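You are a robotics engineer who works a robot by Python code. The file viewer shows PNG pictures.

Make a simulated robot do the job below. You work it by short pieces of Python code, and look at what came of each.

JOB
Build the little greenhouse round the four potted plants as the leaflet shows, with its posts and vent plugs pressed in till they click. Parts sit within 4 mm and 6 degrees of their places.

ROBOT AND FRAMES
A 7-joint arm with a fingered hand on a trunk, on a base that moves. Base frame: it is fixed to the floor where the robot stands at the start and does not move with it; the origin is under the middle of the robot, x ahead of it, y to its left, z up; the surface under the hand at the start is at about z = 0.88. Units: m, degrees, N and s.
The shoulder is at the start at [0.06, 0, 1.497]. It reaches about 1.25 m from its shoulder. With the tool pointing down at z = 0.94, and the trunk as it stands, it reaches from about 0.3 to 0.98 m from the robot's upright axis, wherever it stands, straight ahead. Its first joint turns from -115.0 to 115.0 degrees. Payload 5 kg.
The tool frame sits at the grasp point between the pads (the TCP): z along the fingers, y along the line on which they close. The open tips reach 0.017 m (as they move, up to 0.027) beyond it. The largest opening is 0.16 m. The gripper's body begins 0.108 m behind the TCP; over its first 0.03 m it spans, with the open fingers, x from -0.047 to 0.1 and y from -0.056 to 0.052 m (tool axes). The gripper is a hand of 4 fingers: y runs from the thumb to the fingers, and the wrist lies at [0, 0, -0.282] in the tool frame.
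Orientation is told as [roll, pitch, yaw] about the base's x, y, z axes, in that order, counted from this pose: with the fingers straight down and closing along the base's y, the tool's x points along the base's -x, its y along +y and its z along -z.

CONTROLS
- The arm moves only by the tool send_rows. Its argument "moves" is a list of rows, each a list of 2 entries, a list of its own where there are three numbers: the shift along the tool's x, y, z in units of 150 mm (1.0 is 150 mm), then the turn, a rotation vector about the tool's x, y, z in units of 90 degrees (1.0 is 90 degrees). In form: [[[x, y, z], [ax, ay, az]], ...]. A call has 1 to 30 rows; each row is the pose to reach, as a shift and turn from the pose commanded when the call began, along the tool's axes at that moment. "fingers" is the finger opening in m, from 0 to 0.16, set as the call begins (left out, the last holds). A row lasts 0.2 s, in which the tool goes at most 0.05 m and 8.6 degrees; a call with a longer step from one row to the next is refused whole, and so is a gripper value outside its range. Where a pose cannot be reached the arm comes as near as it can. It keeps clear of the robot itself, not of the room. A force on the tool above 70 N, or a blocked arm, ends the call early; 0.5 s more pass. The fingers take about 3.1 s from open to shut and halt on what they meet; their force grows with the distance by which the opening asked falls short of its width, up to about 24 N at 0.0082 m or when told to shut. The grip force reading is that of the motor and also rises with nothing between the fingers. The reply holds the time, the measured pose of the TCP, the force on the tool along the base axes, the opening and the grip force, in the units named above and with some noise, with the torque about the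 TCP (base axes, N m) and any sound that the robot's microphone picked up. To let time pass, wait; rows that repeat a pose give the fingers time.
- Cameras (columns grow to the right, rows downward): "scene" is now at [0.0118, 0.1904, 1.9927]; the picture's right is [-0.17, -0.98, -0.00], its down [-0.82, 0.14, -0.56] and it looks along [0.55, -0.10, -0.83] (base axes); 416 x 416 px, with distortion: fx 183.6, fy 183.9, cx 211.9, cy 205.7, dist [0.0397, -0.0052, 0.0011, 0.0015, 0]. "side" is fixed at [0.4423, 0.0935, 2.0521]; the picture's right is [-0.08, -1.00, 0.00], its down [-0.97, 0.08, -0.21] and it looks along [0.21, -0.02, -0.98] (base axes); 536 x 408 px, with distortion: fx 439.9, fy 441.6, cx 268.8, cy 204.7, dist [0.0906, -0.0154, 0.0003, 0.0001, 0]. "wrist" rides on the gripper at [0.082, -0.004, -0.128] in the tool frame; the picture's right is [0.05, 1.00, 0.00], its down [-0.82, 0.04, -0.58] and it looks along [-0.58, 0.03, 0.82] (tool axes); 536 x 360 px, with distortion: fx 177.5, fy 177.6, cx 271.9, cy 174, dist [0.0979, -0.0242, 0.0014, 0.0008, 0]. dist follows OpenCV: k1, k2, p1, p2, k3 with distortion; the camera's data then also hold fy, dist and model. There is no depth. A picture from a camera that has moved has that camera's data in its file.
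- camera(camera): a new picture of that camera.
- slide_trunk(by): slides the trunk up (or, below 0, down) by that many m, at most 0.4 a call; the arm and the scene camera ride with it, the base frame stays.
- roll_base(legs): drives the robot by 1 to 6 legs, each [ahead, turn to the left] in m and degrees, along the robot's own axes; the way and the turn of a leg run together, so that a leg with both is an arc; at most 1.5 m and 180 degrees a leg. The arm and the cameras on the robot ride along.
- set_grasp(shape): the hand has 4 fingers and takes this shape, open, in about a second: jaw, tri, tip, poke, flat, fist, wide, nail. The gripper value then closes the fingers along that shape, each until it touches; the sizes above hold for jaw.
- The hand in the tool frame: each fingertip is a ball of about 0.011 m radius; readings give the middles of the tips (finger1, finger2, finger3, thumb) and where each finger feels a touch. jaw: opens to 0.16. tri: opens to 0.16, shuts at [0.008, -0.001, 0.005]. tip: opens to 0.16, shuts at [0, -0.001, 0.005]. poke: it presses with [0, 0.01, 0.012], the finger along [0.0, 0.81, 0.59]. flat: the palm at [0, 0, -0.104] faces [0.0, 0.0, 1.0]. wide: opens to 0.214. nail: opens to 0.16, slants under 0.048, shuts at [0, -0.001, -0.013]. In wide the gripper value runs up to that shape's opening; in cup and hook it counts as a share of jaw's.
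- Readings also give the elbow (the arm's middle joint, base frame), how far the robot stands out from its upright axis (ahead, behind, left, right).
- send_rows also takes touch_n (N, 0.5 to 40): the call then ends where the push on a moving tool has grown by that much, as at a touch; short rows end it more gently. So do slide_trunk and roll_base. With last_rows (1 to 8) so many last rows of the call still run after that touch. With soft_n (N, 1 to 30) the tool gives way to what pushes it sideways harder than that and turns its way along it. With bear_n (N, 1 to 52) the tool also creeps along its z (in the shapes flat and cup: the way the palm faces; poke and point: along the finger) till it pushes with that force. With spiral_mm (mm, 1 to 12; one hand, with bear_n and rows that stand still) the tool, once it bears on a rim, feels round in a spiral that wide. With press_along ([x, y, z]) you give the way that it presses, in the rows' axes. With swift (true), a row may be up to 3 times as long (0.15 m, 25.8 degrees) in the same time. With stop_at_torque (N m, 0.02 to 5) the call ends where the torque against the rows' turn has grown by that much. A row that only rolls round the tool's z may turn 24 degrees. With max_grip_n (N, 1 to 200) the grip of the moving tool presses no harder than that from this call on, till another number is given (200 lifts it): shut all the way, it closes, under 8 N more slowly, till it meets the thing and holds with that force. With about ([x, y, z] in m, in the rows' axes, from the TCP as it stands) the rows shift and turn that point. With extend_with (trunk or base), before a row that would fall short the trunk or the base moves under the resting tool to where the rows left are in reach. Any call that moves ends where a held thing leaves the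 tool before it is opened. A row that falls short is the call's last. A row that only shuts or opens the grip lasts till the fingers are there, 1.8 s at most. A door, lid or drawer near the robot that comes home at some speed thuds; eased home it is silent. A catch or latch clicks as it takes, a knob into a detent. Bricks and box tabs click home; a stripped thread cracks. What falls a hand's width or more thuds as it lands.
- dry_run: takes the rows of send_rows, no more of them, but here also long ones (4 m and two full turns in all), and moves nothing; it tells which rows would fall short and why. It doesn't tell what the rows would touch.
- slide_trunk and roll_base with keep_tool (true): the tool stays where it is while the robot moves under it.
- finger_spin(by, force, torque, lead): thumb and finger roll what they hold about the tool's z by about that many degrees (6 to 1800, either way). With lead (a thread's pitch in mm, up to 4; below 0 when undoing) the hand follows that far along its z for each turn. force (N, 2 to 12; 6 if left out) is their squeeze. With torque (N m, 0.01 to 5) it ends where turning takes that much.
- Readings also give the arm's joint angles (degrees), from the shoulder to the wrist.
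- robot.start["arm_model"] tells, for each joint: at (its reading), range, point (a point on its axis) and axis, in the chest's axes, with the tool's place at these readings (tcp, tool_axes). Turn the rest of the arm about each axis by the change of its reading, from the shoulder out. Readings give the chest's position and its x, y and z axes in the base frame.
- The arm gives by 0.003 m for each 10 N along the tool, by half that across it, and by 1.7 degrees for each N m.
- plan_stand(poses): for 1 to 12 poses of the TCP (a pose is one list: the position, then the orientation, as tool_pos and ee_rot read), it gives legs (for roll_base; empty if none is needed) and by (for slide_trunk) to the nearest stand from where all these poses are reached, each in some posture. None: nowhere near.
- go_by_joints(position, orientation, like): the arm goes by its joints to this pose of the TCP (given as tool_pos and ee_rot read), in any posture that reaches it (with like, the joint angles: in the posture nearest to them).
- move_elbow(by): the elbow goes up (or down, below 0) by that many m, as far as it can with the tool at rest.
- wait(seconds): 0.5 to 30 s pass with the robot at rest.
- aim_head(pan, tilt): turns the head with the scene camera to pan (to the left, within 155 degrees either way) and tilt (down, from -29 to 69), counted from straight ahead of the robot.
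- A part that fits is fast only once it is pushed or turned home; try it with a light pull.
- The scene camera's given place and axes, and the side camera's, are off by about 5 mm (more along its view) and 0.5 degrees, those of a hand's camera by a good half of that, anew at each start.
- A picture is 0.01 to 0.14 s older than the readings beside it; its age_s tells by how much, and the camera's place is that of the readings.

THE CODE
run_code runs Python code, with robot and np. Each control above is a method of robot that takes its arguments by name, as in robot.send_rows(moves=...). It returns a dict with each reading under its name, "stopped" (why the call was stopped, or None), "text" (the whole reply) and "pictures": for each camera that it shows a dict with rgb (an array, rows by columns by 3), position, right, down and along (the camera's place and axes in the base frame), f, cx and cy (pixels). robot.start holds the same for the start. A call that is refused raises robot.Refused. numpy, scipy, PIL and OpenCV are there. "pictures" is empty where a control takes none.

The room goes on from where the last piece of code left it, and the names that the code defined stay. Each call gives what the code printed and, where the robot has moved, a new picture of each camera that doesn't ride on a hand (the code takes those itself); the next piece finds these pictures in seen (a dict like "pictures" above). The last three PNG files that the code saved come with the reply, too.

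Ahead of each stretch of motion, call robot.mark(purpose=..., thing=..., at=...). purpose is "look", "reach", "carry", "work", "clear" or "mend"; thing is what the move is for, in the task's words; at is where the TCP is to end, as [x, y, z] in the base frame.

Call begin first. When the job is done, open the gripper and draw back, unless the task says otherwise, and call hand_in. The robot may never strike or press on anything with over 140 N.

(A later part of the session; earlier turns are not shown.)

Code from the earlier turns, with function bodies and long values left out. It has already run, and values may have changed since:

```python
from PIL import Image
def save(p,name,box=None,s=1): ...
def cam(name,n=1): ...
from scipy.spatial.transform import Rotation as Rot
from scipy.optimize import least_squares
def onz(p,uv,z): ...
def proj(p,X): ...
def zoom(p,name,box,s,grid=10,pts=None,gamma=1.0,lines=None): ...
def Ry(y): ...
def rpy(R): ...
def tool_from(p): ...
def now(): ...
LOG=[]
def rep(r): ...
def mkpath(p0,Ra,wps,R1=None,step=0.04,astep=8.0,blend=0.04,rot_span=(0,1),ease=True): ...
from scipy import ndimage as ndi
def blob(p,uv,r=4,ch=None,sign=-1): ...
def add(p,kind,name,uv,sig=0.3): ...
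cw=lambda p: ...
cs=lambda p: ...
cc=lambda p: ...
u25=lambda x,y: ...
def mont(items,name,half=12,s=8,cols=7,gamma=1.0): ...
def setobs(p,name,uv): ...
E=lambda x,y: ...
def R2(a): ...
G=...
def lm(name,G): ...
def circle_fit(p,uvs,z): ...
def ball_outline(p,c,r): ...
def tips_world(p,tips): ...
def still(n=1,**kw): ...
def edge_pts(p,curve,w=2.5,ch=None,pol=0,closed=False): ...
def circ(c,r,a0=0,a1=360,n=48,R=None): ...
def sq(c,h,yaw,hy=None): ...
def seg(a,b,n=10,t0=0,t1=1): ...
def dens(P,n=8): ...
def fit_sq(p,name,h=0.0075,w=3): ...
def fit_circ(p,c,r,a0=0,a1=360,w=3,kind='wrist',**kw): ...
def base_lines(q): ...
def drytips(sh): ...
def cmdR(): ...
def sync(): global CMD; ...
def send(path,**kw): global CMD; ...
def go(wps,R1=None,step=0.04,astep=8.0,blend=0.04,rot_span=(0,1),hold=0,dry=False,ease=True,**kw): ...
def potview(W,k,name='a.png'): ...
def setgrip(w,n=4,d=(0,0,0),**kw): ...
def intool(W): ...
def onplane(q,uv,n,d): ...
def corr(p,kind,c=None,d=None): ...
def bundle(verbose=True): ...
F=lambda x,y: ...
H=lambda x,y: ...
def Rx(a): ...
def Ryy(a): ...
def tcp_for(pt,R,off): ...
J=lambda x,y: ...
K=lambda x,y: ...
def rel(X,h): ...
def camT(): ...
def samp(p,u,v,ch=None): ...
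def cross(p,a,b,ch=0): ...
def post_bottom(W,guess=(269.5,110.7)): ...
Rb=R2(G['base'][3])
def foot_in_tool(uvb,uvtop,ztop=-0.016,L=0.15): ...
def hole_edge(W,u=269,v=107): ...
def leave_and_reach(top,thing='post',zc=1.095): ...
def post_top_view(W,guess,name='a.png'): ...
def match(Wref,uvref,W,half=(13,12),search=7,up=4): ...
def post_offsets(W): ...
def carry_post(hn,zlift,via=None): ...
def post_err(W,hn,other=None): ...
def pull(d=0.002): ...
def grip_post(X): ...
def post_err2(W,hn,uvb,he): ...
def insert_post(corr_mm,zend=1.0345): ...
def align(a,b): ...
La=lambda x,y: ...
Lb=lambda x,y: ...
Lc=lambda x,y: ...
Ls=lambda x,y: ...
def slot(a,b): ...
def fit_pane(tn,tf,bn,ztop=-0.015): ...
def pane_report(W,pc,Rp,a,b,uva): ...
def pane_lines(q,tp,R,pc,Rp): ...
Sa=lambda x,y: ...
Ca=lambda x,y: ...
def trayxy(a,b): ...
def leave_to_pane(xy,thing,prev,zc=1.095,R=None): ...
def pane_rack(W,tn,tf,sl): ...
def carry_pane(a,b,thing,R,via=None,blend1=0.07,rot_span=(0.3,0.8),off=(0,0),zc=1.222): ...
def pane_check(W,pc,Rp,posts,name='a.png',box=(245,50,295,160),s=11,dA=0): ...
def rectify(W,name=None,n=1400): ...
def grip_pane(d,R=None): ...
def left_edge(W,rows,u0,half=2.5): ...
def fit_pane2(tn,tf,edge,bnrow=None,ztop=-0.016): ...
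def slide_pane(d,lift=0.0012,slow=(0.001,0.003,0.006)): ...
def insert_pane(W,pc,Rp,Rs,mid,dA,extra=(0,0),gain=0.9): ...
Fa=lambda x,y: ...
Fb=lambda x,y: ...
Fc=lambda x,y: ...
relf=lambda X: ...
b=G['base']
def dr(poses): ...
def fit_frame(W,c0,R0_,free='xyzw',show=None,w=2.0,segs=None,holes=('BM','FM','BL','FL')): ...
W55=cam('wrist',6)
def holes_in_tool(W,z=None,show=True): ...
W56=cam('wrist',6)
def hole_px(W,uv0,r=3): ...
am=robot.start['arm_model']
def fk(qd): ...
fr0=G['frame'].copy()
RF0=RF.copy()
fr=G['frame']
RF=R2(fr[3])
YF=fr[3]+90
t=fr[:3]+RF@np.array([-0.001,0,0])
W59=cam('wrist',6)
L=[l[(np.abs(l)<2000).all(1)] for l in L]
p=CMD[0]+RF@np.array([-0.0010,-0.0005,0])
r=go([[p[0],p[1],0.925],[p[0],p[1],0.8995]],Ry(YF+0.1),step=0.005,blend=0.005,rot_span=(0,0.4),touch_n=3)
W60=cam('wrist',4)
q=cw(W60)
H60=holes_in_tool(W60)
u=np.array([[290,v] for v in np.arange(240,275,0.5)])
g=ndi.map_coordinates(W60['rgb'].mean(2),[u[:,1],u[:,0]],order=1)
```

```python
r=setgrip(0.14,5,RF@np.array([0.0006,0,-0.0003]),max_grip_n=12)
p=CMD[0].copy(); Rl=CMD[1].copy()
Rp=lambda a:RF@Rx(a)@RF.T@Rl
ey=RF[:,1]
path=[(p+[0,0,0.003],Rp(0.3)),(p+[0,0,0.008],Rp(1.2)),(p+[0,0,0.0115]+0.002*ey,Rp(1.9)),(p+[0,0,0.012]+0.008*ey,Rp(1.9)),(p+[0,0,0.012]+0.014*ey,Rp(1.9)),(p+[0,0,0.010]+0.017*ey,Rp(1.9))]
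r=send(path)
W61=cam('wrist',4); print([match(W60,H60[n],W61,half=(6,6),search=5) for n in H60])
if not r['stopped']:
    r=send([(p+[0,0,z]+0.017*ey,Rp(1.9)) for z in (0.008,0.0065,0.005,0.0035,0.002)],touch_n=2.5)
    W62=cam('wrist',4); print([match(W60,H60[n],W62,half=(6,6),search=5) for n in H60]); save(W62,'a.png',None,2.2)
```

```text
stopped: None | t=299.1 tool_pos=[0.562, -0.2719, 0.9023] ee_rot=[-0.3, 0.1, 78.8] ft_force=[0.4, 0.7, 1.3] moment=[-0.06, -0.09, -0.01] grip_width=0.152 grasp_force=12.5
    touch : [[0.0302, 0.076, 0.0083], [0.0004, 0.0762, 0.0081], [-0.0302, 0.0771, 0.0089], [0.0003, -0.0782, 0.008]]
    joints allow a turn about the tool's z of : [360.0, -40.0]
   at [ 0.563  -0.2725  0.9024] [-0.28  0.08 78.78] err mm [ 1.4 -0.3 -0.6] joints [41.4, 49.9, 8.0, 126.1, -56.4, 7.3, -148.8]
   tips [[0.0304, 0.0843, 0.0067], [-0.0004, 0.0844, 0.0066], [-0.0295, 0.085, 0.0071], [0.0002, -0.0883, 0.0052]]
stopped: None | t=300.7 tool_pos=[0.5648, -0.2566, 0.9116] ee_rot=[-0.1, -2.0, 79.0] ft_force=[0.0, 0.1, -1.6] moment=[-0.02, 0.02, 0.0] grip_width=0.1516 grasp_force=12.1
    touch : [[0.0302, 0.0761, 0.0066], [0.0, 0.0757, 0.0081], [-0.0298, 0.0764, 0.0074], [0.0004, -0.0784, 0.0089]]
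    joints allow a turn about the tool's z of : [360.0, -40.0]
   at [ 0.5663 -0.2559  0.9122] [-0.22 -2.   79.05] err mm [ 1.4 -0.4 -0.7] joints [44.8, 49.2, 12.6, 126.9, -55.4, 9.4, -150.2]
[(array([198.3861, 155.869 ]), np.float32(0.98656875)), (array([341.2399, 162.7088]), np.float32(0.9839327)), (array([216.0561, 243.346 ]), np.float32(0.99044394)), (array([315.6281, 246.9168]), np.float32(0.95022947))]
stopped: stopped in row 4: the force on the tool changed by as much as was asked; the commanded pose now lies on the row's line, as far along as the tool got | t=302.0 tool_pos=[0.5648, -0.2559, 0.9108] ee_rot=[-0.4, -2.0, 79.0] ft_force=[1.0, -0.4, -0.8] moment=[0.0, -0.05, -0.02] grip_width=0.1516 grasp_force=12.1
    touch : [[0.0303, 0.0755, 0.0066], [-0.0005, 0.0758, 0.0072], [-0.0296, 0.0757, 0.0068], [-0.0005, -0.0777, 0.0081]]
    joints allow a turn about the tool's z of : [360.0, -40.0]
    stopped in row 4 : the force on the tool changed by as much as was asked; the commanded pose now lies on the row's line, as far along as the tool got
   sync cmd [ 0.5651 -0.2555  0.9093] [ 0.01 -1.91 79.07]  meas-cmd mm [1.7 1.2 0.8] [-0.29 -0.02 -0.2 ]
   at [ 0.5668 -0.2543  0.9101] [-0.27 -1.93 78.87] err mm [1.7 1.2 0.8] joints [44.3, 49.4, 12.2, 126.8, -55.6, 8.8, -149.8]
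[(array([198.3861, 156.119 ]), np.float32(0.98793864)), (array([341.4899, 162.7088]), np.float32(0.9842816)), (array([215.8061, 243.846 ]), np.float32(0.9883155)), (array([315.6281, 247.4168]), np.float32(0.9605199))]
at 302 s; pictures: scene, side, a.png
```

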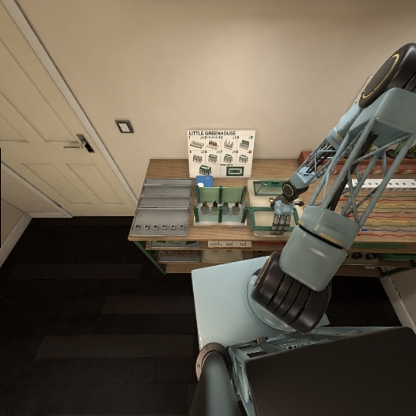

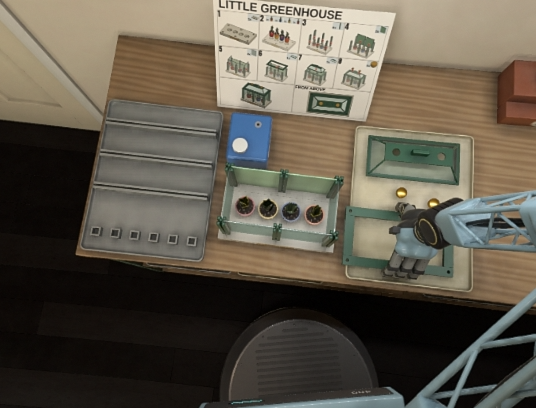

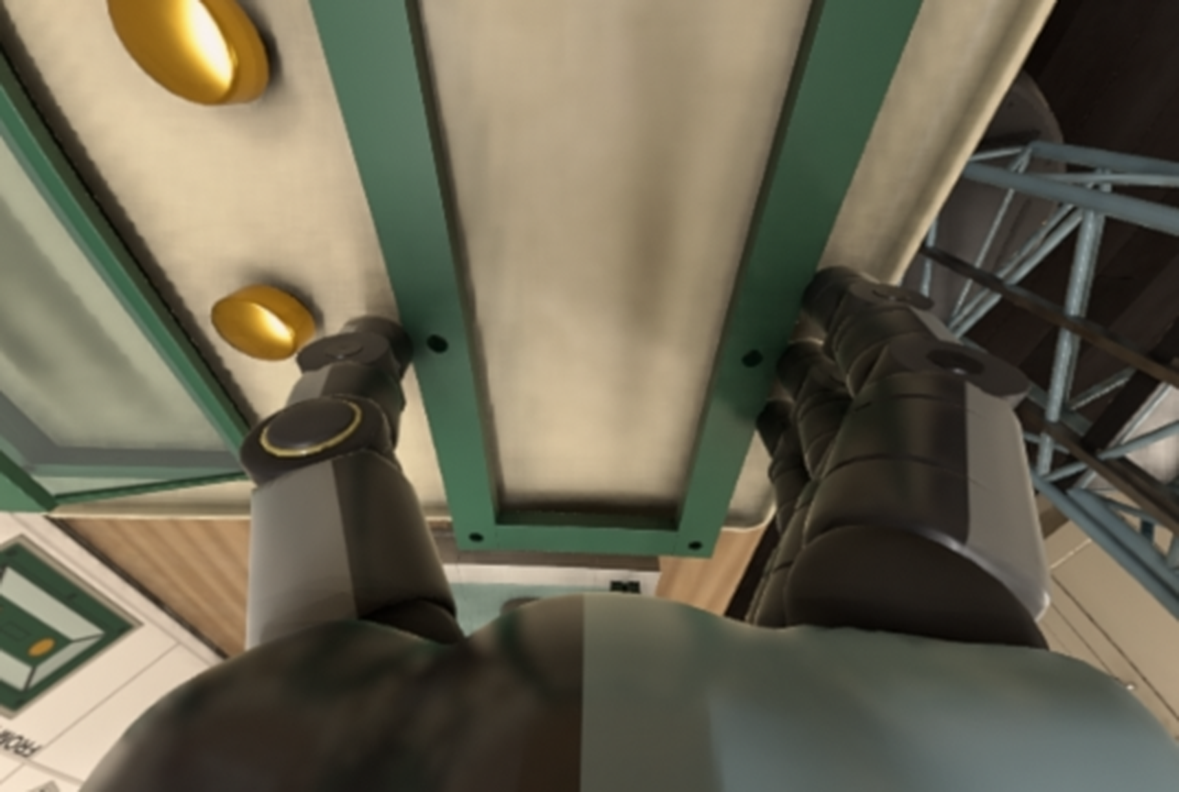

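```python
p=CMD[0].copy()
r=send([(p+[0,0,-0.0007],Rp(2.2)),(p+[0,0,-0.0014],Rp(2.5))],fingers=0.158); print(r['fingertips'],r.get('touch'))
r=send([(p+[0,0,z],Rp(a)) for z,a in ((-0.003,1.5),(-0.005,0.6),(-0.007,0),(-0.0085,0),(-0.010,0))],touch_n=2.5); print(r['fingertips'],r.get('touch'))
W63=cam('wrist',6)
def frame_pnp(W,uv0,verbose=True):
    """pose of the frame's top face from the 4 visible holes (world, and tool frame)"""
    q=cw(W); P=np.array([[0.065,0,0],[-0.065,0,0],[0.065,0.13,0],[-0.065,0.13,0]])
    tp,Rt=tool_from(W); c0=tp+[0,0,-0.005]; Rf0=R2(rpy(Rt)[2]-90)
    def pose(v): return c0+v[:3]*1e-3,Rf0@Rot.from_rotvec(np.radians(v[3:])).as_matrix()
    uv=np.array(uv0,float)
    for it in range(3):
        so=least_squares(lambda v:(proj(q,pose(v)[0]+P@pose(v)[1].T)-uv).ravel(),np.zeros(6))
        c,R=pose(so.x)
        new=[]
        for k in range(4):
            e,s=edge_pts(W,proj(q,circ(c+R@P[k],0.004,R=R)),1.5)
            X=(onplane(q,e,R[:,2],R[:,2]@c)-c)@R
            s2=least_squares(lambda v:(np.hypot(*(X[:,:2]-v[:2]).T)-v[2])*1e3,[*P[k][:2],0.004],loss='soft_l1',f_scale=0.3)
            new.append(proj(q,c+R@np.r_[s2.x[:2],0]))
        uv=np.array(new)
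    so=least_squares(lambda v:(proj(q,pose(v)[0]+P@pose(v)[1].T)-uv).ravel(),np.zeros(6)); c,R=pose(so.x)
    if verbose: print('   frame c',c,'eul',Rot.from_matrix(R).as_euler('xyz',degrees=True).round(2),'in tool mm',((c-tp)@Rt*1e3).round(1),'res',np.abs(so.fun).max().round(2),'uv',uv.round(1).tolist())
    return c,R,uv
uvh=np.array([H60[n] for n in H60])
for Wx in (W55,W56,W60,W61,W62): frame_pnp(Wx,uvh)
u63=np.array([match(W62,uv,W63,half=(6,6),search=9)[0] for uv in frame_pnp(W62,uvh,False)[2]]); frame_pnp(W63,u63)
save(W63,'a.png',None,2.2)
```

```text
stopped: None | t=302.9 tool_pos=[0.5644, -0.2553, 0.9093] ee_rot=[0.1, -2.6, 78.9] ft_force=[0.1, 0.9, -0.4] moment=[0.01, -0.04, 0.0] grip_width=0.1565 grasp_force=0.1
    joints allow a turn about the tool's z of : [360.0, -40.0]
   at [ 0.566  -0.2556  0.9078] [ 0.07 -2.43 78.97] err mm [ 0.9 -0.1 -0.1] joints [45.8, 49.9, 13.5, 126.5, -55.3, 9.9, -150.7]
[[0.0303, 0.0869, 0.0054], [0.0002, 0.0871, 0.0069], [-0.0306, 0.0872, 0.0061], [0.0011, -0.0919, 0.0045]] None
stopped: stopped in row 5: the force on the tool changed by as much as was asked; the commanded pose now lies on the row's line, as far along as the tool got | t=304.5 tool_pos=[0.5655, -0.2544, 0.9037] ee_rot=[-0.1, -0.2, 78.9] ft_force=[1.1, -1.5, 0.1] moment=[-0.03, -0.04, -0.05] grip_width=0.1573 grasp_force=0.0
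    touch : [None, None, None, [-0.0004, -0.0809, 0.0039]]
    joints allow a turn about the tool's z of : [360.0, -40.0]
    stopped in row 5 : the force on the tool changed by as much as was asked; the commanded pose now lies on the row's line, as far along as the tool got
   sync cmd [ 0.565  -0.2554  0.9022] [-0.   -0.   79.06]  meas-cmd mm [ 1.7  0.  -0.1] [-0.01 -0.14  0.03]
   at [ 0.5667 -0.2554  0.9021] [-0.01 -0.15 79.09] err mm [ 1.7  0.  -0.1] joints [39.1, 49.7, 7.5, 126.9, -56.6, 6.6, -146.8]
[[0.0302, 0.0878, 0.007], [-0.0004, 0.0881, 0.007], [-0.0297, 0.0887, 0.0069], [0.0, -0.0912, 0.006]] [None, None, None, [-0.0004, -0.0809, 0.0039]]
   frame c [ 0.5589 -0.2855  0.8948] eul [ -0.05  -0.03 -10.54] in tool mm [-0.2 -0.5  7.5] res 0.09 uv [[198.2, 158.1], [342.0, 164.6], [216.0, 245.0], [315.5, 248.0]]
   frame c [ 0.558  -0.2842  0.9327] eul [  0.06   0.38 -10.41] in tool mm [-0.3 -0.9  7.5] res 0.1 uv [[197.9, 158.1], [341.6, 164.8], [215.7, 244.8], [315.3, 248.4]]
   frame c [ 0.5639 -0.2737  0.894 ] eul [ -0.06  -0.05 -11.2 ] in tool mm [-0.4 -1.3  7.7] res 0.15 uv [[197.4, 158.1], [341.0, 164.7], [215.3, 244.9], [314.8, 247.9]]
   frame c [ 0.5672 -0.2566  0.9028] eul [  2.39   0.34 -10.59] in tool mm [ 0.9 -1.   9.4] res 0.06 uv [[198.4, 155.8], [341.4, 162.7], [216.3, 243.3], [315.5, 247.1]]
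   frame c [ 0.5675 -0.2551  0.9009] eul [  2.54   0.12 -10.85] in tool mm [ 0.9 -0.9  9.2] res 0.11 uv [[198.4, 155.9], [341.5, 162.7], [215.9, 243.8], [315.6, 247.5]]
   frame c [ 0.5672 -0.257   0.9001] eul [  2.55   0.02 -10.59] in tool mm [ 1.5 -0.8  2. ] res 0.06 uv [[195.3, 159.8], [344.3, 166.1], [213.5, 252.2], [317.6, 255.3]]
at 304 s; pictures: scene, side, a.png
```

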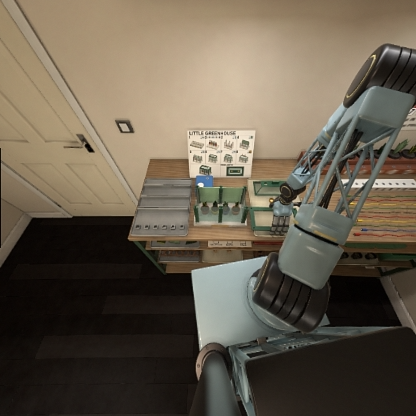

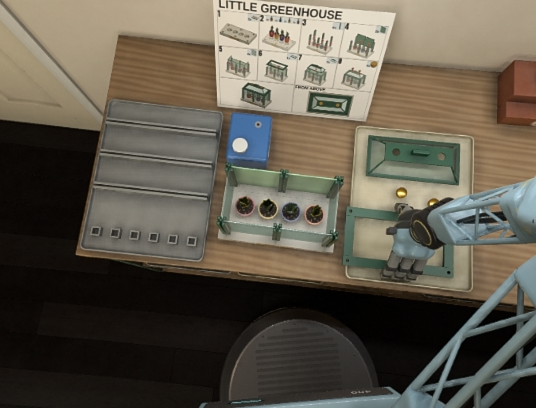

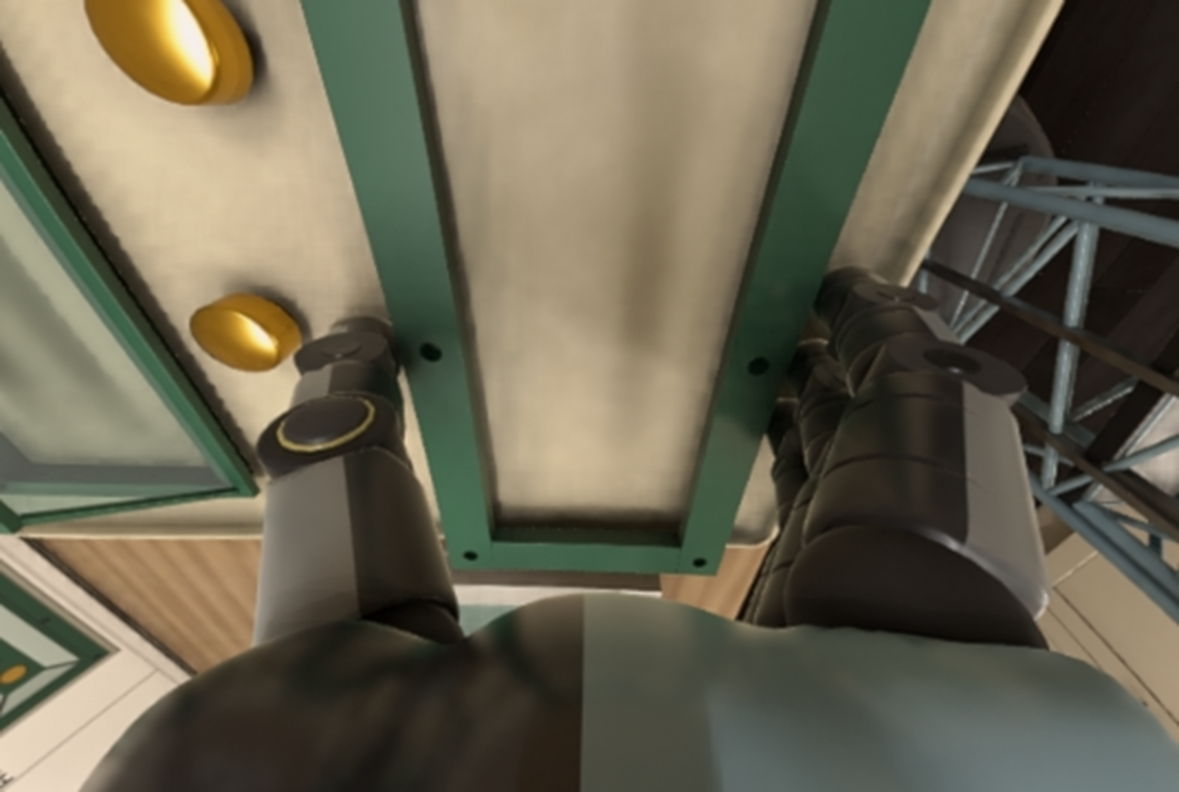

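```python
r=setgrip(0.14,4,RF@np.array([0.0004,-0.0003,0.0003]),max_grip_n=16)
W64=cam('wrist',4); c,R,u64=frame_pnp(W64,u63)
robot.mark(purpose='carry',thing='frame',at=[b[0],b[1],1.066])
p=CMD[0].copy()
r=send([(p+[0,0,z],Rp(a)) for z,a in ((0.003,0),(0.008,-0.2),(0.016,-0.9),(0.026,-1.8),(0.038,-2.5),(0.050,-2.55),(0.060,-2.55),(0.066,-2.55))])
print(r['fingertips'])
W65=cam('wrist',4); c,R,u65=frame_pnp(W65,u64)
```

```text
stopped: None | t=305.8 tool_pos=[0.5654, -0.2546, 0.9035] ee_rot=[-0.1, -0.2, 78.9] ft_force=[-0.8, 0.3, 0.5] moment=[0.0, -0.08, -0.04] grip_width=0.1525 grasp_force=15.9
    touch : [[0.0297, 0.0747, 0.005], [-0.0001, 0.0752, 0.0053], [-0.0297, 0.0757, 0.0041], [0.0002, -0.08, 0.0006]]
    joints allow a turn about the tool's z of : [360.0, -40.0]
   at [ 0.5681 -0.2555  0.9018] [-0.08 -0.23 78.91] err mm [ 2.7  0.3 -0.7] joints [39.2, 49.7, 7.6, 126.8, -56.6, 6.6, -146.8]
   tips [[0.0291, 0.0836, 0.0054], [-0.0004, 0.0826, 0.0072], [-0.0301, 0.0829, 0.007], [0.0, -0.0912, 0.006]]
   frame c [ 0.5696 -0.2577  0.8994] eul [  2.56   0.01 -10.75] in tool mm [ 1.9 -2.   2.4] res 0.07 uv [[194.0, 159.1], [343.0, 165.5], [212.6, 251.5], [316.7, 254.7]]
stopped: None | t=308.0 tool_pos=[0.5648, -0.2547, 0.9694] ee_rot=[-0.2, 2.4, 79.0] ft_force=[0.7, 1.1, -1.1] moment=[0.0, -0.01, -0.01] grip_width=0.1523 grasp_force=16.1
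    touch : [[0.0297, 0.074, 0.0041], [0.0001, 0.0752, 0.004], [-0.0294, 0.0746, 0.0041], [0.0005, -0.0789, 0.0017]]
    joints allow a turn about the tool's z of : [360.0, -40.0]
   at [ 0.5659 -0.2552  0.9678] [-0.04  2.52 78.98] err mm [ 0.6  0.5 -0.7] joints [42.4, 41.8, 12.9, 130.0, -54.2, 13.4, -148.3]
[[0.0291, 0.0836, 0.0054], [-0.0004, 0.0826, 0.0072], [-0.0301, 0.0829, 0.007], [-0.0002, -0.09, 0.0044]]
   frame c [ 0.5675 -0.2573  0.9661] eul [ -0.69   0.25 -10.69] in tool mm [ 1.6 -2.   1.8] res 0.08 uv [[193.9, 159.6], [343.2, 166.2], [212.8, 251.1], [316.5, 254.6]]
at 308 s; pictures: scene, side
```

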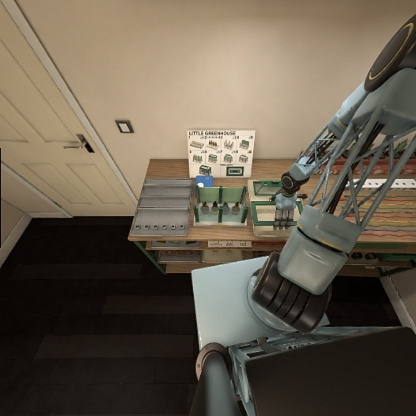

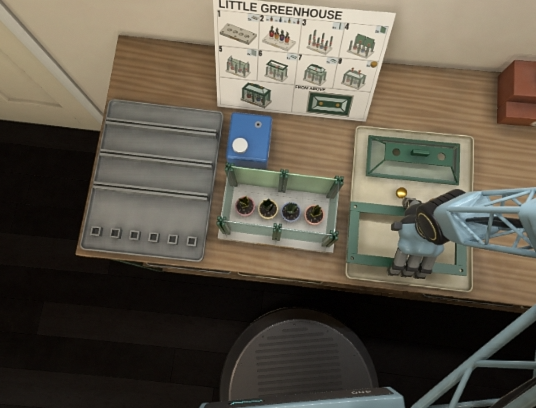

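```python
r=rep(robot.slide_trunk(by=0.15)); sync()
W66=cam('wrist',3); c,R,u66=frame_pnp(W66,u65)
tp,Rt=tool_from(W66); ct=(c-tp)@Rt; Rft=Rt.T@R
if not r['stopped'] and abs(ct[2]-0.002)<0.0015:
    Rtar=Rb@Rft.T; ptar=np.array([b[0],b[1],1.117])-Rtar@ct-np.array([0.0012,0,0])
    print(ptar,rpy(Rtar))
    r=go([ptar],Rtar,step=0.018)
    print(r['fingertips'],r['elbow'])
    W67=cam('wrist',8); c,R,u67=frame_pnp(W67,u66); print(rel(c,b[:3]))
    q=cw(W67)
    pts=[proj(q,lm(n,G)+[0,0,1.066-b[2]]) for n in ['hBM','hFM','hBL','hFL']]
    zoom(W67,'a.png',(180,100,360,270),6,grid=10,pts=pts,gamma=0.7)
    save(W67,'b.png',None,2.2)
```

```text
stopped: None | t=310.4 tool_pos=[0.5648, -0.2554, 1.1172] ee_rot=[-0.1, 2.4, 79.0] ft_force=[0.3, -0.5, -1.1] moment=[0.0, -0.01, -0.02] grip_width=0.1525 grasp_force=16.2
    touch : [[0.0301, 0.0753, 0.0051], [-0.0002, 0.0747, 0.0046], [-0.0299, 0.0741, 0.0038], [0.0002, -0.0789, 0.001]]
   sync cmd [ 0.5643 -0.2559  1.1186] [ 0.01  2.54 79.07]  meas-cmd mm [ 0.4 -0.3 -1.3] [-0.06 -0.13 -0.19]
   frame c [ 0.5665 -0.2582  1.115 ] eul [ -0.1    0.19 -10.75] in tool mm [ 1.5 -2.1  2.4] res 0.13 uv [[194.0, 159.5], [342.8, 165.8], [212.6, 251.5], [316.6, 255.0]]
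[0.6626 0.0488 1.1193] [-0.2367  2.3087 77.8035]
stopped: None | t=314.9 tool_pos=[0.6634, 0.0502, 1.1183] ee_rot=[0.0, 2.1, 77.8] ft_force=[0.4, -0.2, -1.7] moment=[0.02, -0.06, 0.02] grip_width=0.1525 grasp_force=16.3
    touch : [[0.0303, 0.0734, 0.0045], [0.001, 0.0751, 0.0041], [-0.0303, 0.0747, 0.004], [-0.0001, -0.0792, 0.0003]]
    joints allow a turn about the tool's z of : [360.0, -70.0]
   at [0.6646 0.0495 1.1186] [ 0.04  2.14 77.89] err mm [ 2.   0.7 -0.7] joints [6.0, 43.2, 14.6, 125.2, -42.9, 17.8, -121.4]
[[0.0297, 0.083, 0.0078], [-0.0004, 0.0826, 0.0072], [-0.0301, 0.0829, 0.007], [-0.0002, -0.09, 0.0044]] [0.5287, -0.0273, 1.8359]
   frame c [0.6664 0.0474 1.1163] eul [  0.33   0.33 -11.7 ] in tool mm [ 1.7 -2.2  2.4] res 0.12 uv [[193.9, 159.3], [342.8, 165.6], [212.6, 251.7], [316.6, 255.2]]
[  0.7   0.7 212.6]
at 315 s; pictures: scene, side, a.png, b.png
```

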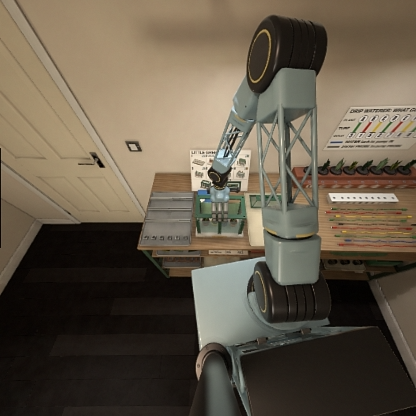

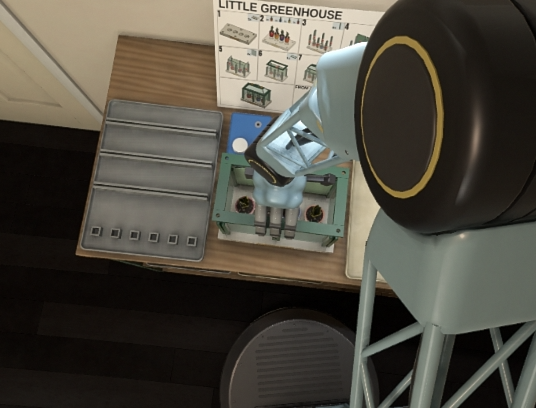

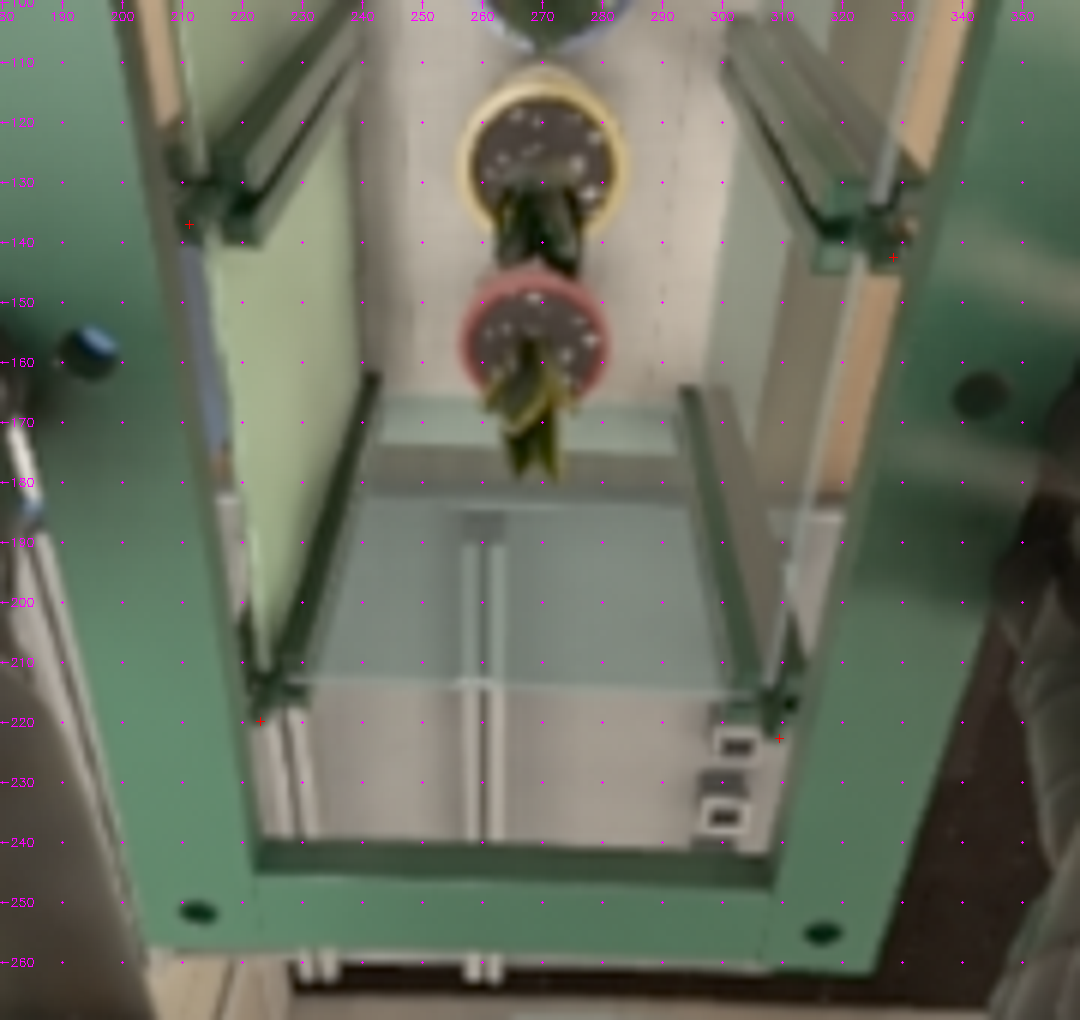

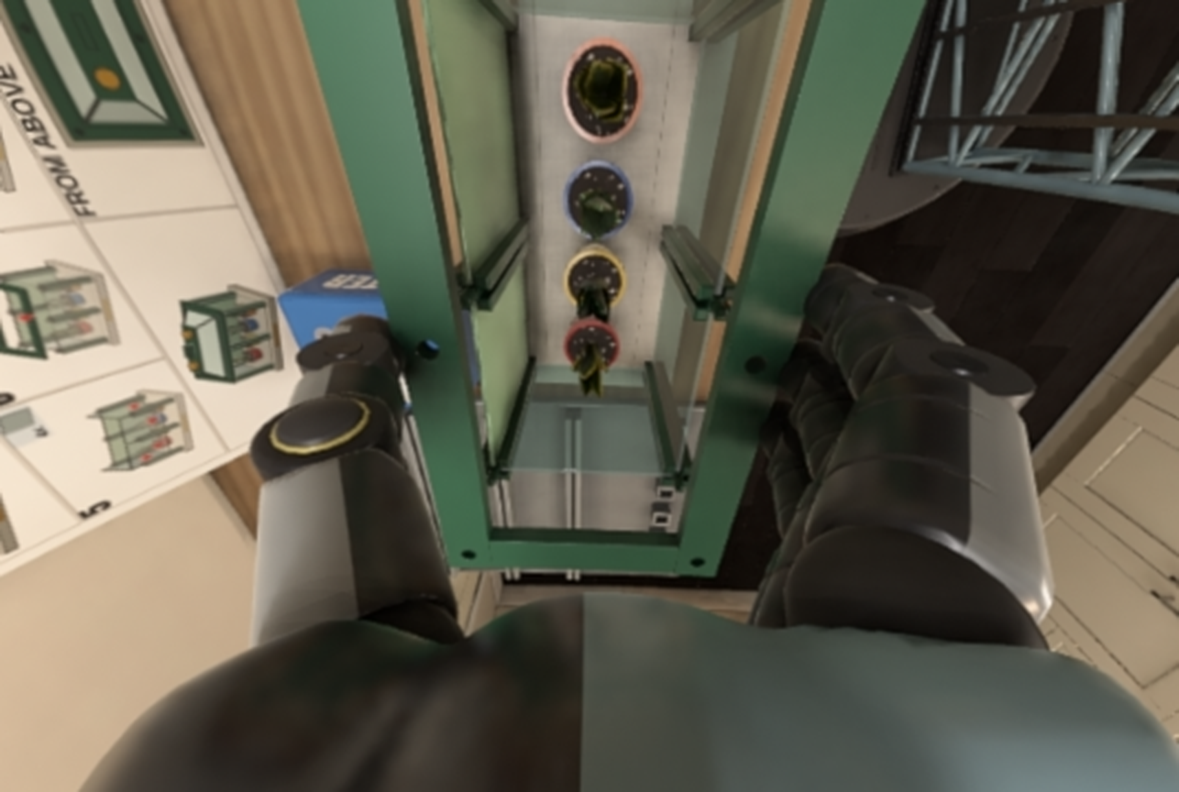

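```python
W67=cam('wrist',16); q=cw(W67)
ims=[];ims2=[]
for n in ['hBM','hFM','hBL','hFL']:
    h=lm(n,G); top=h+[0,0,1.054-b[2]]; tip=h+[0,0,1.066-b[2]]
    u=proj(q,top); box=(int(u[0])-14,int(u[1])-13,int(u[0])+14,int(u[1])+15)
    L=[proj(q,sq(top,0.009,b[3])),proj(q,circ(tip,0.002)),proj(q,circ(top,0.0035))]
    ims.append(zoom(W67,None,box,12,grid=0,lines=L,gamma=0.55)); ims2.append(zoom(W67,None,box,12,grid=5,gamma=0.55))
Image.fromarray(np.vstack([np.hstack(ims),np.hstack(ims2)])).save('a.png')
# pane top lines
L=[]
for a_,b_ in (('hBR','hBL'),('hFR','hFL'),('hBL','hFL')):
    L.append(proj(q,seg(lm(a_,G)+[0,0,1.052-b[2]],lm(b_,G)+[0,0,1.052-b[2]],30)))
for n in ['p1','p2','p3','p4']: L.append(proj(q,circ(lm(n,G)+[0,0,0.034],0.0235)))
zoom(W67,'b.png',(170,0,380,240),5,grid=0,lines=L,gamma=0.7)
```

```text
at 315 s; pictures: a.png, b.png
```

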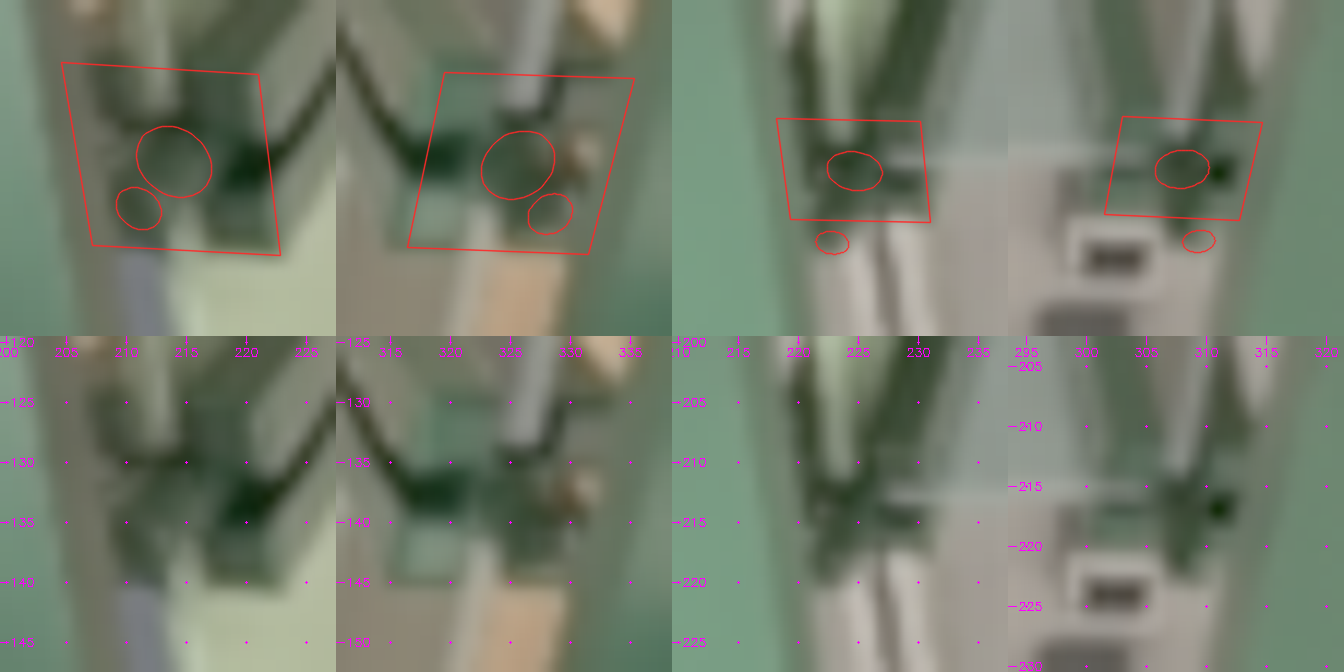

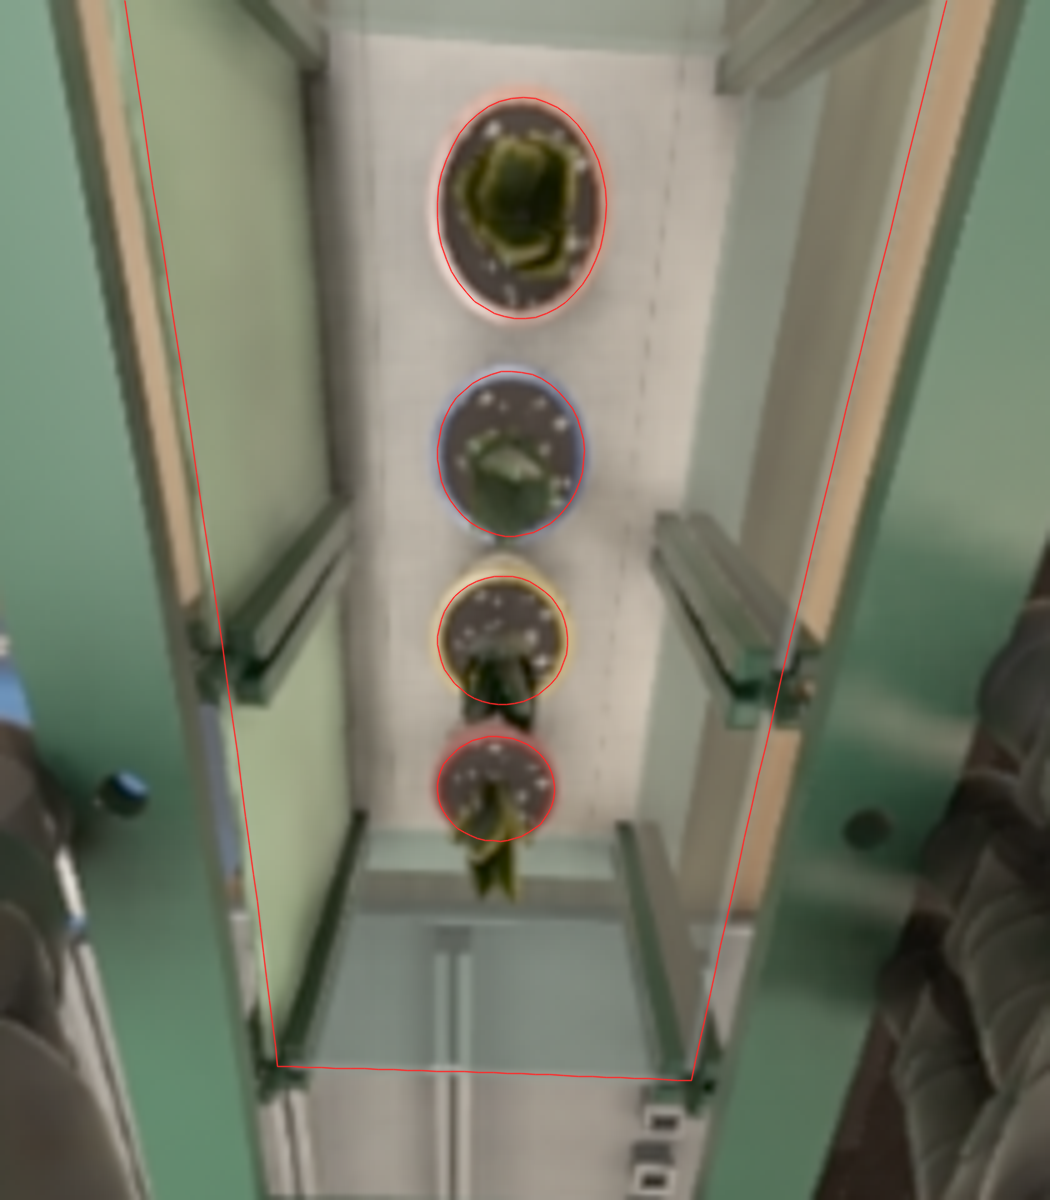

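```python
def pots_in(W,z=0.9377):
    out=[]
    for n in ['p1','p2','p3','p4']:
        c0=lm(n,G).copy(); c0[2]=z
        uv,cc_,r_=fit_circ(W,c0,0.0225,a0=-200,a1=20,w=1.5,pol=0)
        out.append(np.r_[rel(cc_,lm(n,G))[:2],r_*1e3])
    return np.array(out)
print(pots_in(W67).round(2))
c,R,u67=frame_pnp(W67,u67)
tp,Rt=tool_from(W67); ct=(c-tp)@Rt
dR=Rb@R.T
Rn=Rot.from_rotvec(0.8*Rot.from_matrix(dR).as_rotvec()).as_matrix()@CMD[1]
d=np.array([b[0],b[1],1.078])+Rb@np.array([0.0009,-0.0002,0])-c
p=CMD[0]+d
r=go([p],Rn,step=0.009)
W68=cam('wrist',12); c,R,u68=frame_pnp(W68,u67); print(rel(c,b[:3]))
print(pots_in(W68).round(2))
q=cw(W68); L=[]
for n in ['p1','p2','p3','p4']: L.append(proj(q,circ(lm(n,G)+[0,0,0.034],0.0235)))
for n in ['hBM','hFM','hBL','hFL']:
    for z in (0,0.1): L.append(proj(q,sq(lm(n,G)+[0,0,z],0.009,b[3])))
zoom(W68,'b.png',(170,0,380,270),4.5,grid=0,lines=L,gamma=0.7)
```

```text
[[-0.2   1.9  24.18]
 [ 0.3  -0.2  21.99]
 [-0.5   1.3  23.02]
 [ 0.4  -0.3  22.18]]
   frame c [0.6664 0.0474 1.1163] eul [  0.32   0.33 -11.7 ] in tool mm [ 1.7 -2.2  2.4] res 0.13 uv [[193.9, 159.3], [342.8, 165.6], [212.6, 251.7], [316.6, 255.2]]
stopped: None | t=316.6 tool_pos=[0.6636, 0.0471, 1.0807] ee_rot=[-0.6, 2.6, 77.8] ft_force=[0.1, -0.5, -2.1] moment=[0.03, 0.01, -0.02] grip_width=0.1526 grasp_force=16.3
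    touch : [[0.0307, 0.0738, 0.005], [-0.0001, 0.0756, 0.0051], [-0.0295, 0.0751, 0.0037], [-0.0005, -0.0792, 0.0014]]
    joints allow a turn about the tool's z of : [360.0, -80.0]
   at [0.663  0.0477 1.0796] [-0.37  2.65 77.83] err mm [ 0.3 -0.2 -1.4] joints [1.5, 47.1, 9.3, 124.3, -45.8, 13.2, -117.8]
   frame c [0.6645 0.0453 1.0776] eul [ -0.28  -0.04 -11.9 ] in tool mm [ 1.9 -2.   2.1] res 0.03 uv [[193.9, 158.9], [343.2, 165.9], [212.5, 251.6], [316.6, 255.2]]
[ -0.8  -1.7 173.9]
[[-1.1   1.8  24.61]
 [-0.8   0.3  22.1 ]
 [-1.4   1.7  22.8 ]
 [-0.6   0.2  22.05]]
at 317 s; pictures: scene, side, b.png
```

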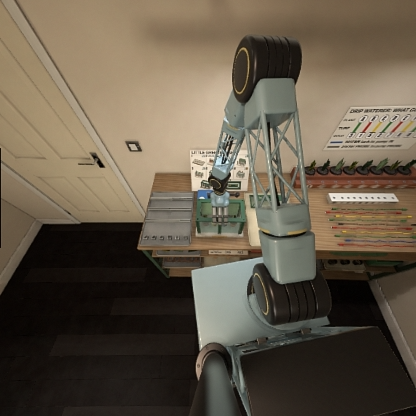

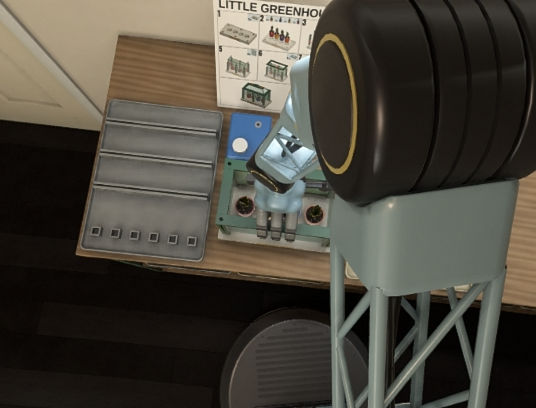

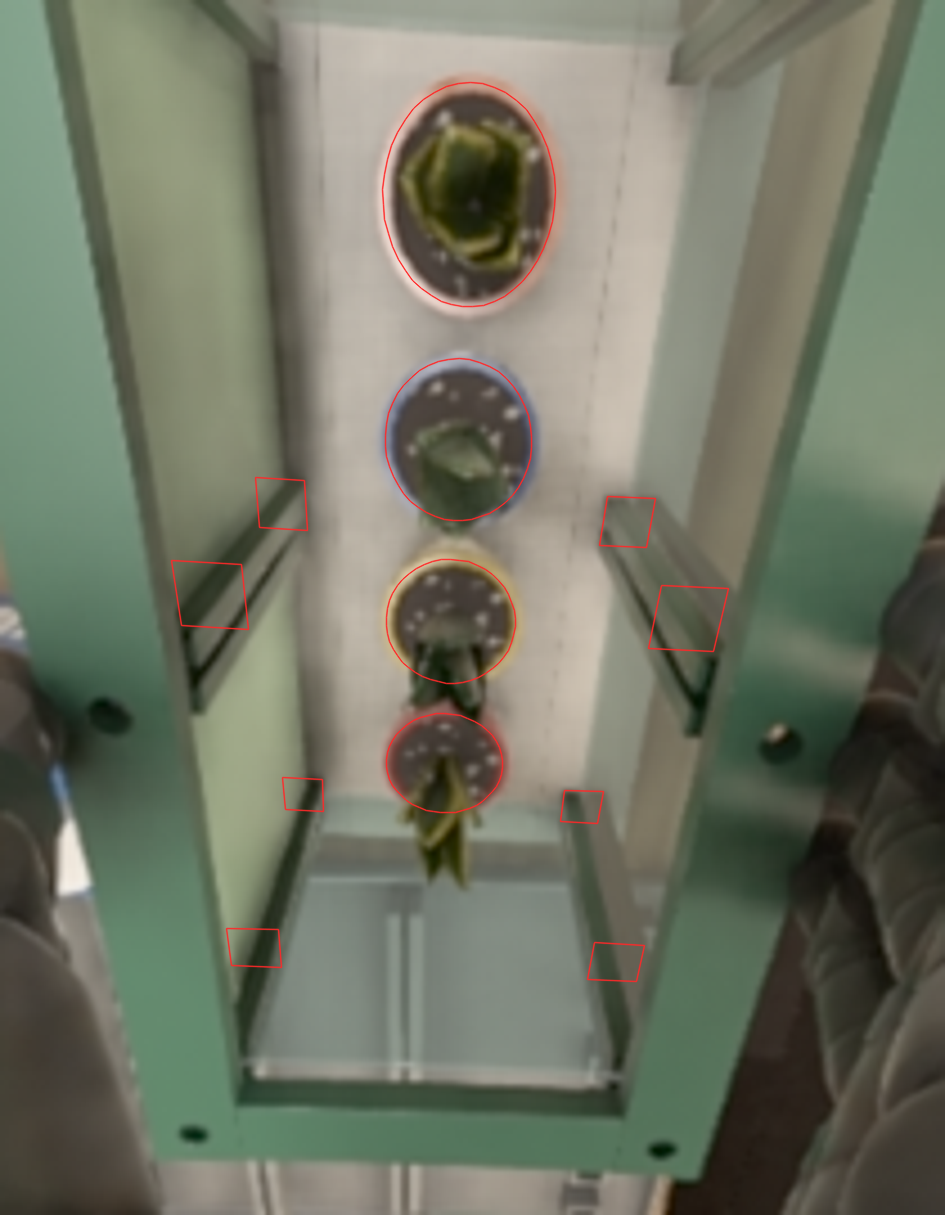

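```python
ims=[]
for Wx in (W67,W68):
    q=cw(Wx); rowi=[]
    for n,sx in (('hBM',-1),('hFM',1),('hBL',-1),('hFL',1)):
        h=lm(n,G); top=h+[0,0,1.054-b[2]]
        u=proj(q,top+Rb@[sx*0.009,0,-0.012]); box=(int(u[0])-16,int(u[1])-16,int(u[0])+16,int(u[1])+16)
        L=[proj(q,sq(top,0.009,b[3]))]
        for yy in (-0.009,-0.002,0.002,0.009): L.append(proj(q,seg(top+Rb@[sx*0.009,yy,0],top+Rb@[sx*0.009,yy,-0.06],6)))
        if n[2]=='L': L.append(proj(q,seg(lm('hBL',G)+[0,0,1.052-b[2]],lm('hFL',G)+[0,0,1.052-b[2]],30)))
        rowi.append(zoom(Wx,None,box,11,grid=0,lines=L,gamma=0.55))
    ims.append(np.hstack(rowi))
Image.fromarray(np.vstack(ims)).save('a.png')
# dark groove line of the mid posts, measured on the inner face plane
for Wx in (W67,W68):
    q=cw(Wx); g=Wx['rgb'].mean(2)
    for n,sx in (('hBM',-1),('hFM',1)):
        out=[]
        for z in (1.045,1.035,1.02,1.0,0.98,0.96):
            ys=np.arange(-0.008,0.008,0.0001); P=np.array([lm(n,G)*[1,1,0]+[0,0,z]+Rb@[sx*0.009,y,0] for y in ys]); uv=proj(q,P)
            v=ndi.map_coordinates(g,[uv[:,1],uv[:,0]],order=3); out.append(ys[v.argmin()]*1e3)
        print(n,np.round(out,1))
    ys=np.arange(-0.008,0.008,0.0001); acc=0
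    for x in np.linspace(-0.04,0.04,20):
        P=np.array([b[:3]*[1,1,0]+[0,0,1.052]+Rb@[x,0.13+y,0] for y in ys]); uv=proj(q,P); acc=acc+ndi.map_coordinates(g,[uv[:,1],uv[:,0]],order=3)
    print('end pane top',ys[acc.argmax()]*1e3)
```

```text
hBM [0.5 0.7 0.7 0.6 0.7 1. ]
hFM [1.9 2.8 2.6 2.4 2.8 3. ]
end pane top 0.5999999999999478
hBM [2.3 2.8 2.6 2.8 2.7 2.8]
hFM [2.2 2.5 2.6 2.2 2.4 2.2]
end pane top 3.399999999999931
at 317 s; pictures: a.png
```

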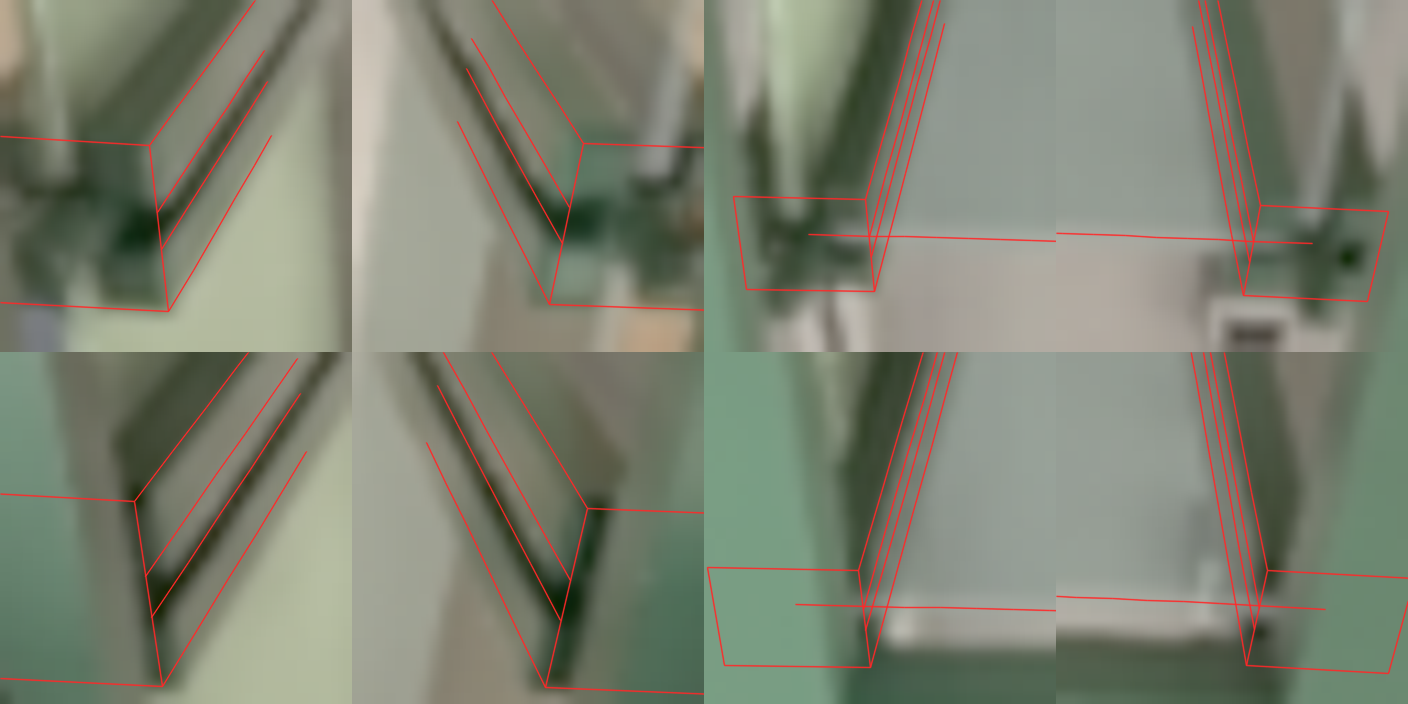

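```python
p=CMD[0]+Rb@np.array([0.00085,0.0018,0]); Rn=Rb@Rot.from_euler('xz',[0.15,0.05],degrees=True).as_matrix()@Rb.T@CMD[1]
path=[(p+[0,0,-z],Rn) for z in (0.0005,0.0015,0.0035,0.006,0.0085,0.011,0.013,0.015,0.0165,0.018)]
r=send(path,touch_n=4.5)
W69=cam('wrist',8); q=cw(W69); print(tool_from(W69)[0]); 
try:
    c,R,u69=frame_pnp(W69,u68); print(rel(c,b[:3]))
except Exception as e: print(e)
print(pots_in(W69).round(2))
zoom(W69,'b.png',(170,100,380,275),6,grid=0,gamma=0.7)
S8=cam('side',6); zoom(S8,'a.png',(205,140,365,265),7,grid=0)
```

```text
stopped: stopped in row 10: the force on the tool changed by as much as was asked; the commanded pose now lies on the row's line, as far along as the tool got | t=319.1 tool_pos=[0.6638, 0.0492, 1.0674] ee_rot=[-0.3, 2.6, 77.7] ft_force=[-0.1, -0.2, -1.4] moment=[0.02, 0.05, 0.02] grip_width=0.1531 grasp_force=15.6
    touch : [[0.0303, 0.0737, 0.0048], [0.0002, 0.0733, 0.0039], [-0.0299, 0.0757, 0.0035], [0.0, -0.0803, 0.0018]]
    joints allow a turn about the tool's z of : [360.0, -80.0]
    stopped in row 10 : the force on the tool changed by as much as was asked; the commanded pose now lies on the row's line, as far along as the tool got
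   sync cmd [0.6637 0.0498 1.0671] [-0.5   2.41 77.76]  meas-cmd mm [ 0.6  0.3 -0.7] [0.08 0.1  0.04]
   at [0.6644 0.0501 1.0664] [-0.42  2.51 77.8 ] err mm [ 0.6  0.3 -0.7] joints [0.3, 48.7, 8.2, 123.5, -46.3, 12.1, -116.9]
[0.6644 0.0501 1.0664]
   frame c [0.6657 0.0472 1.0643] eul [ -0.33  -0.77 -12.49] in tool mm [ 2.4 -1.9  2.2] res 0.08 uv [[193.5, 158.2], [342.8, 165.5], [211.2, 251.2], [315.4, 254.3]]
[  0.1   0.5 160.6]
[[-0.2   0.8  24.64]
 [ 0.    0.3  22.15]
 [-1.5   1.9  23.68]
 [ 0.1   0.   22.13]]
at 319 s; pictures: scene, side, b.png, a.png
```

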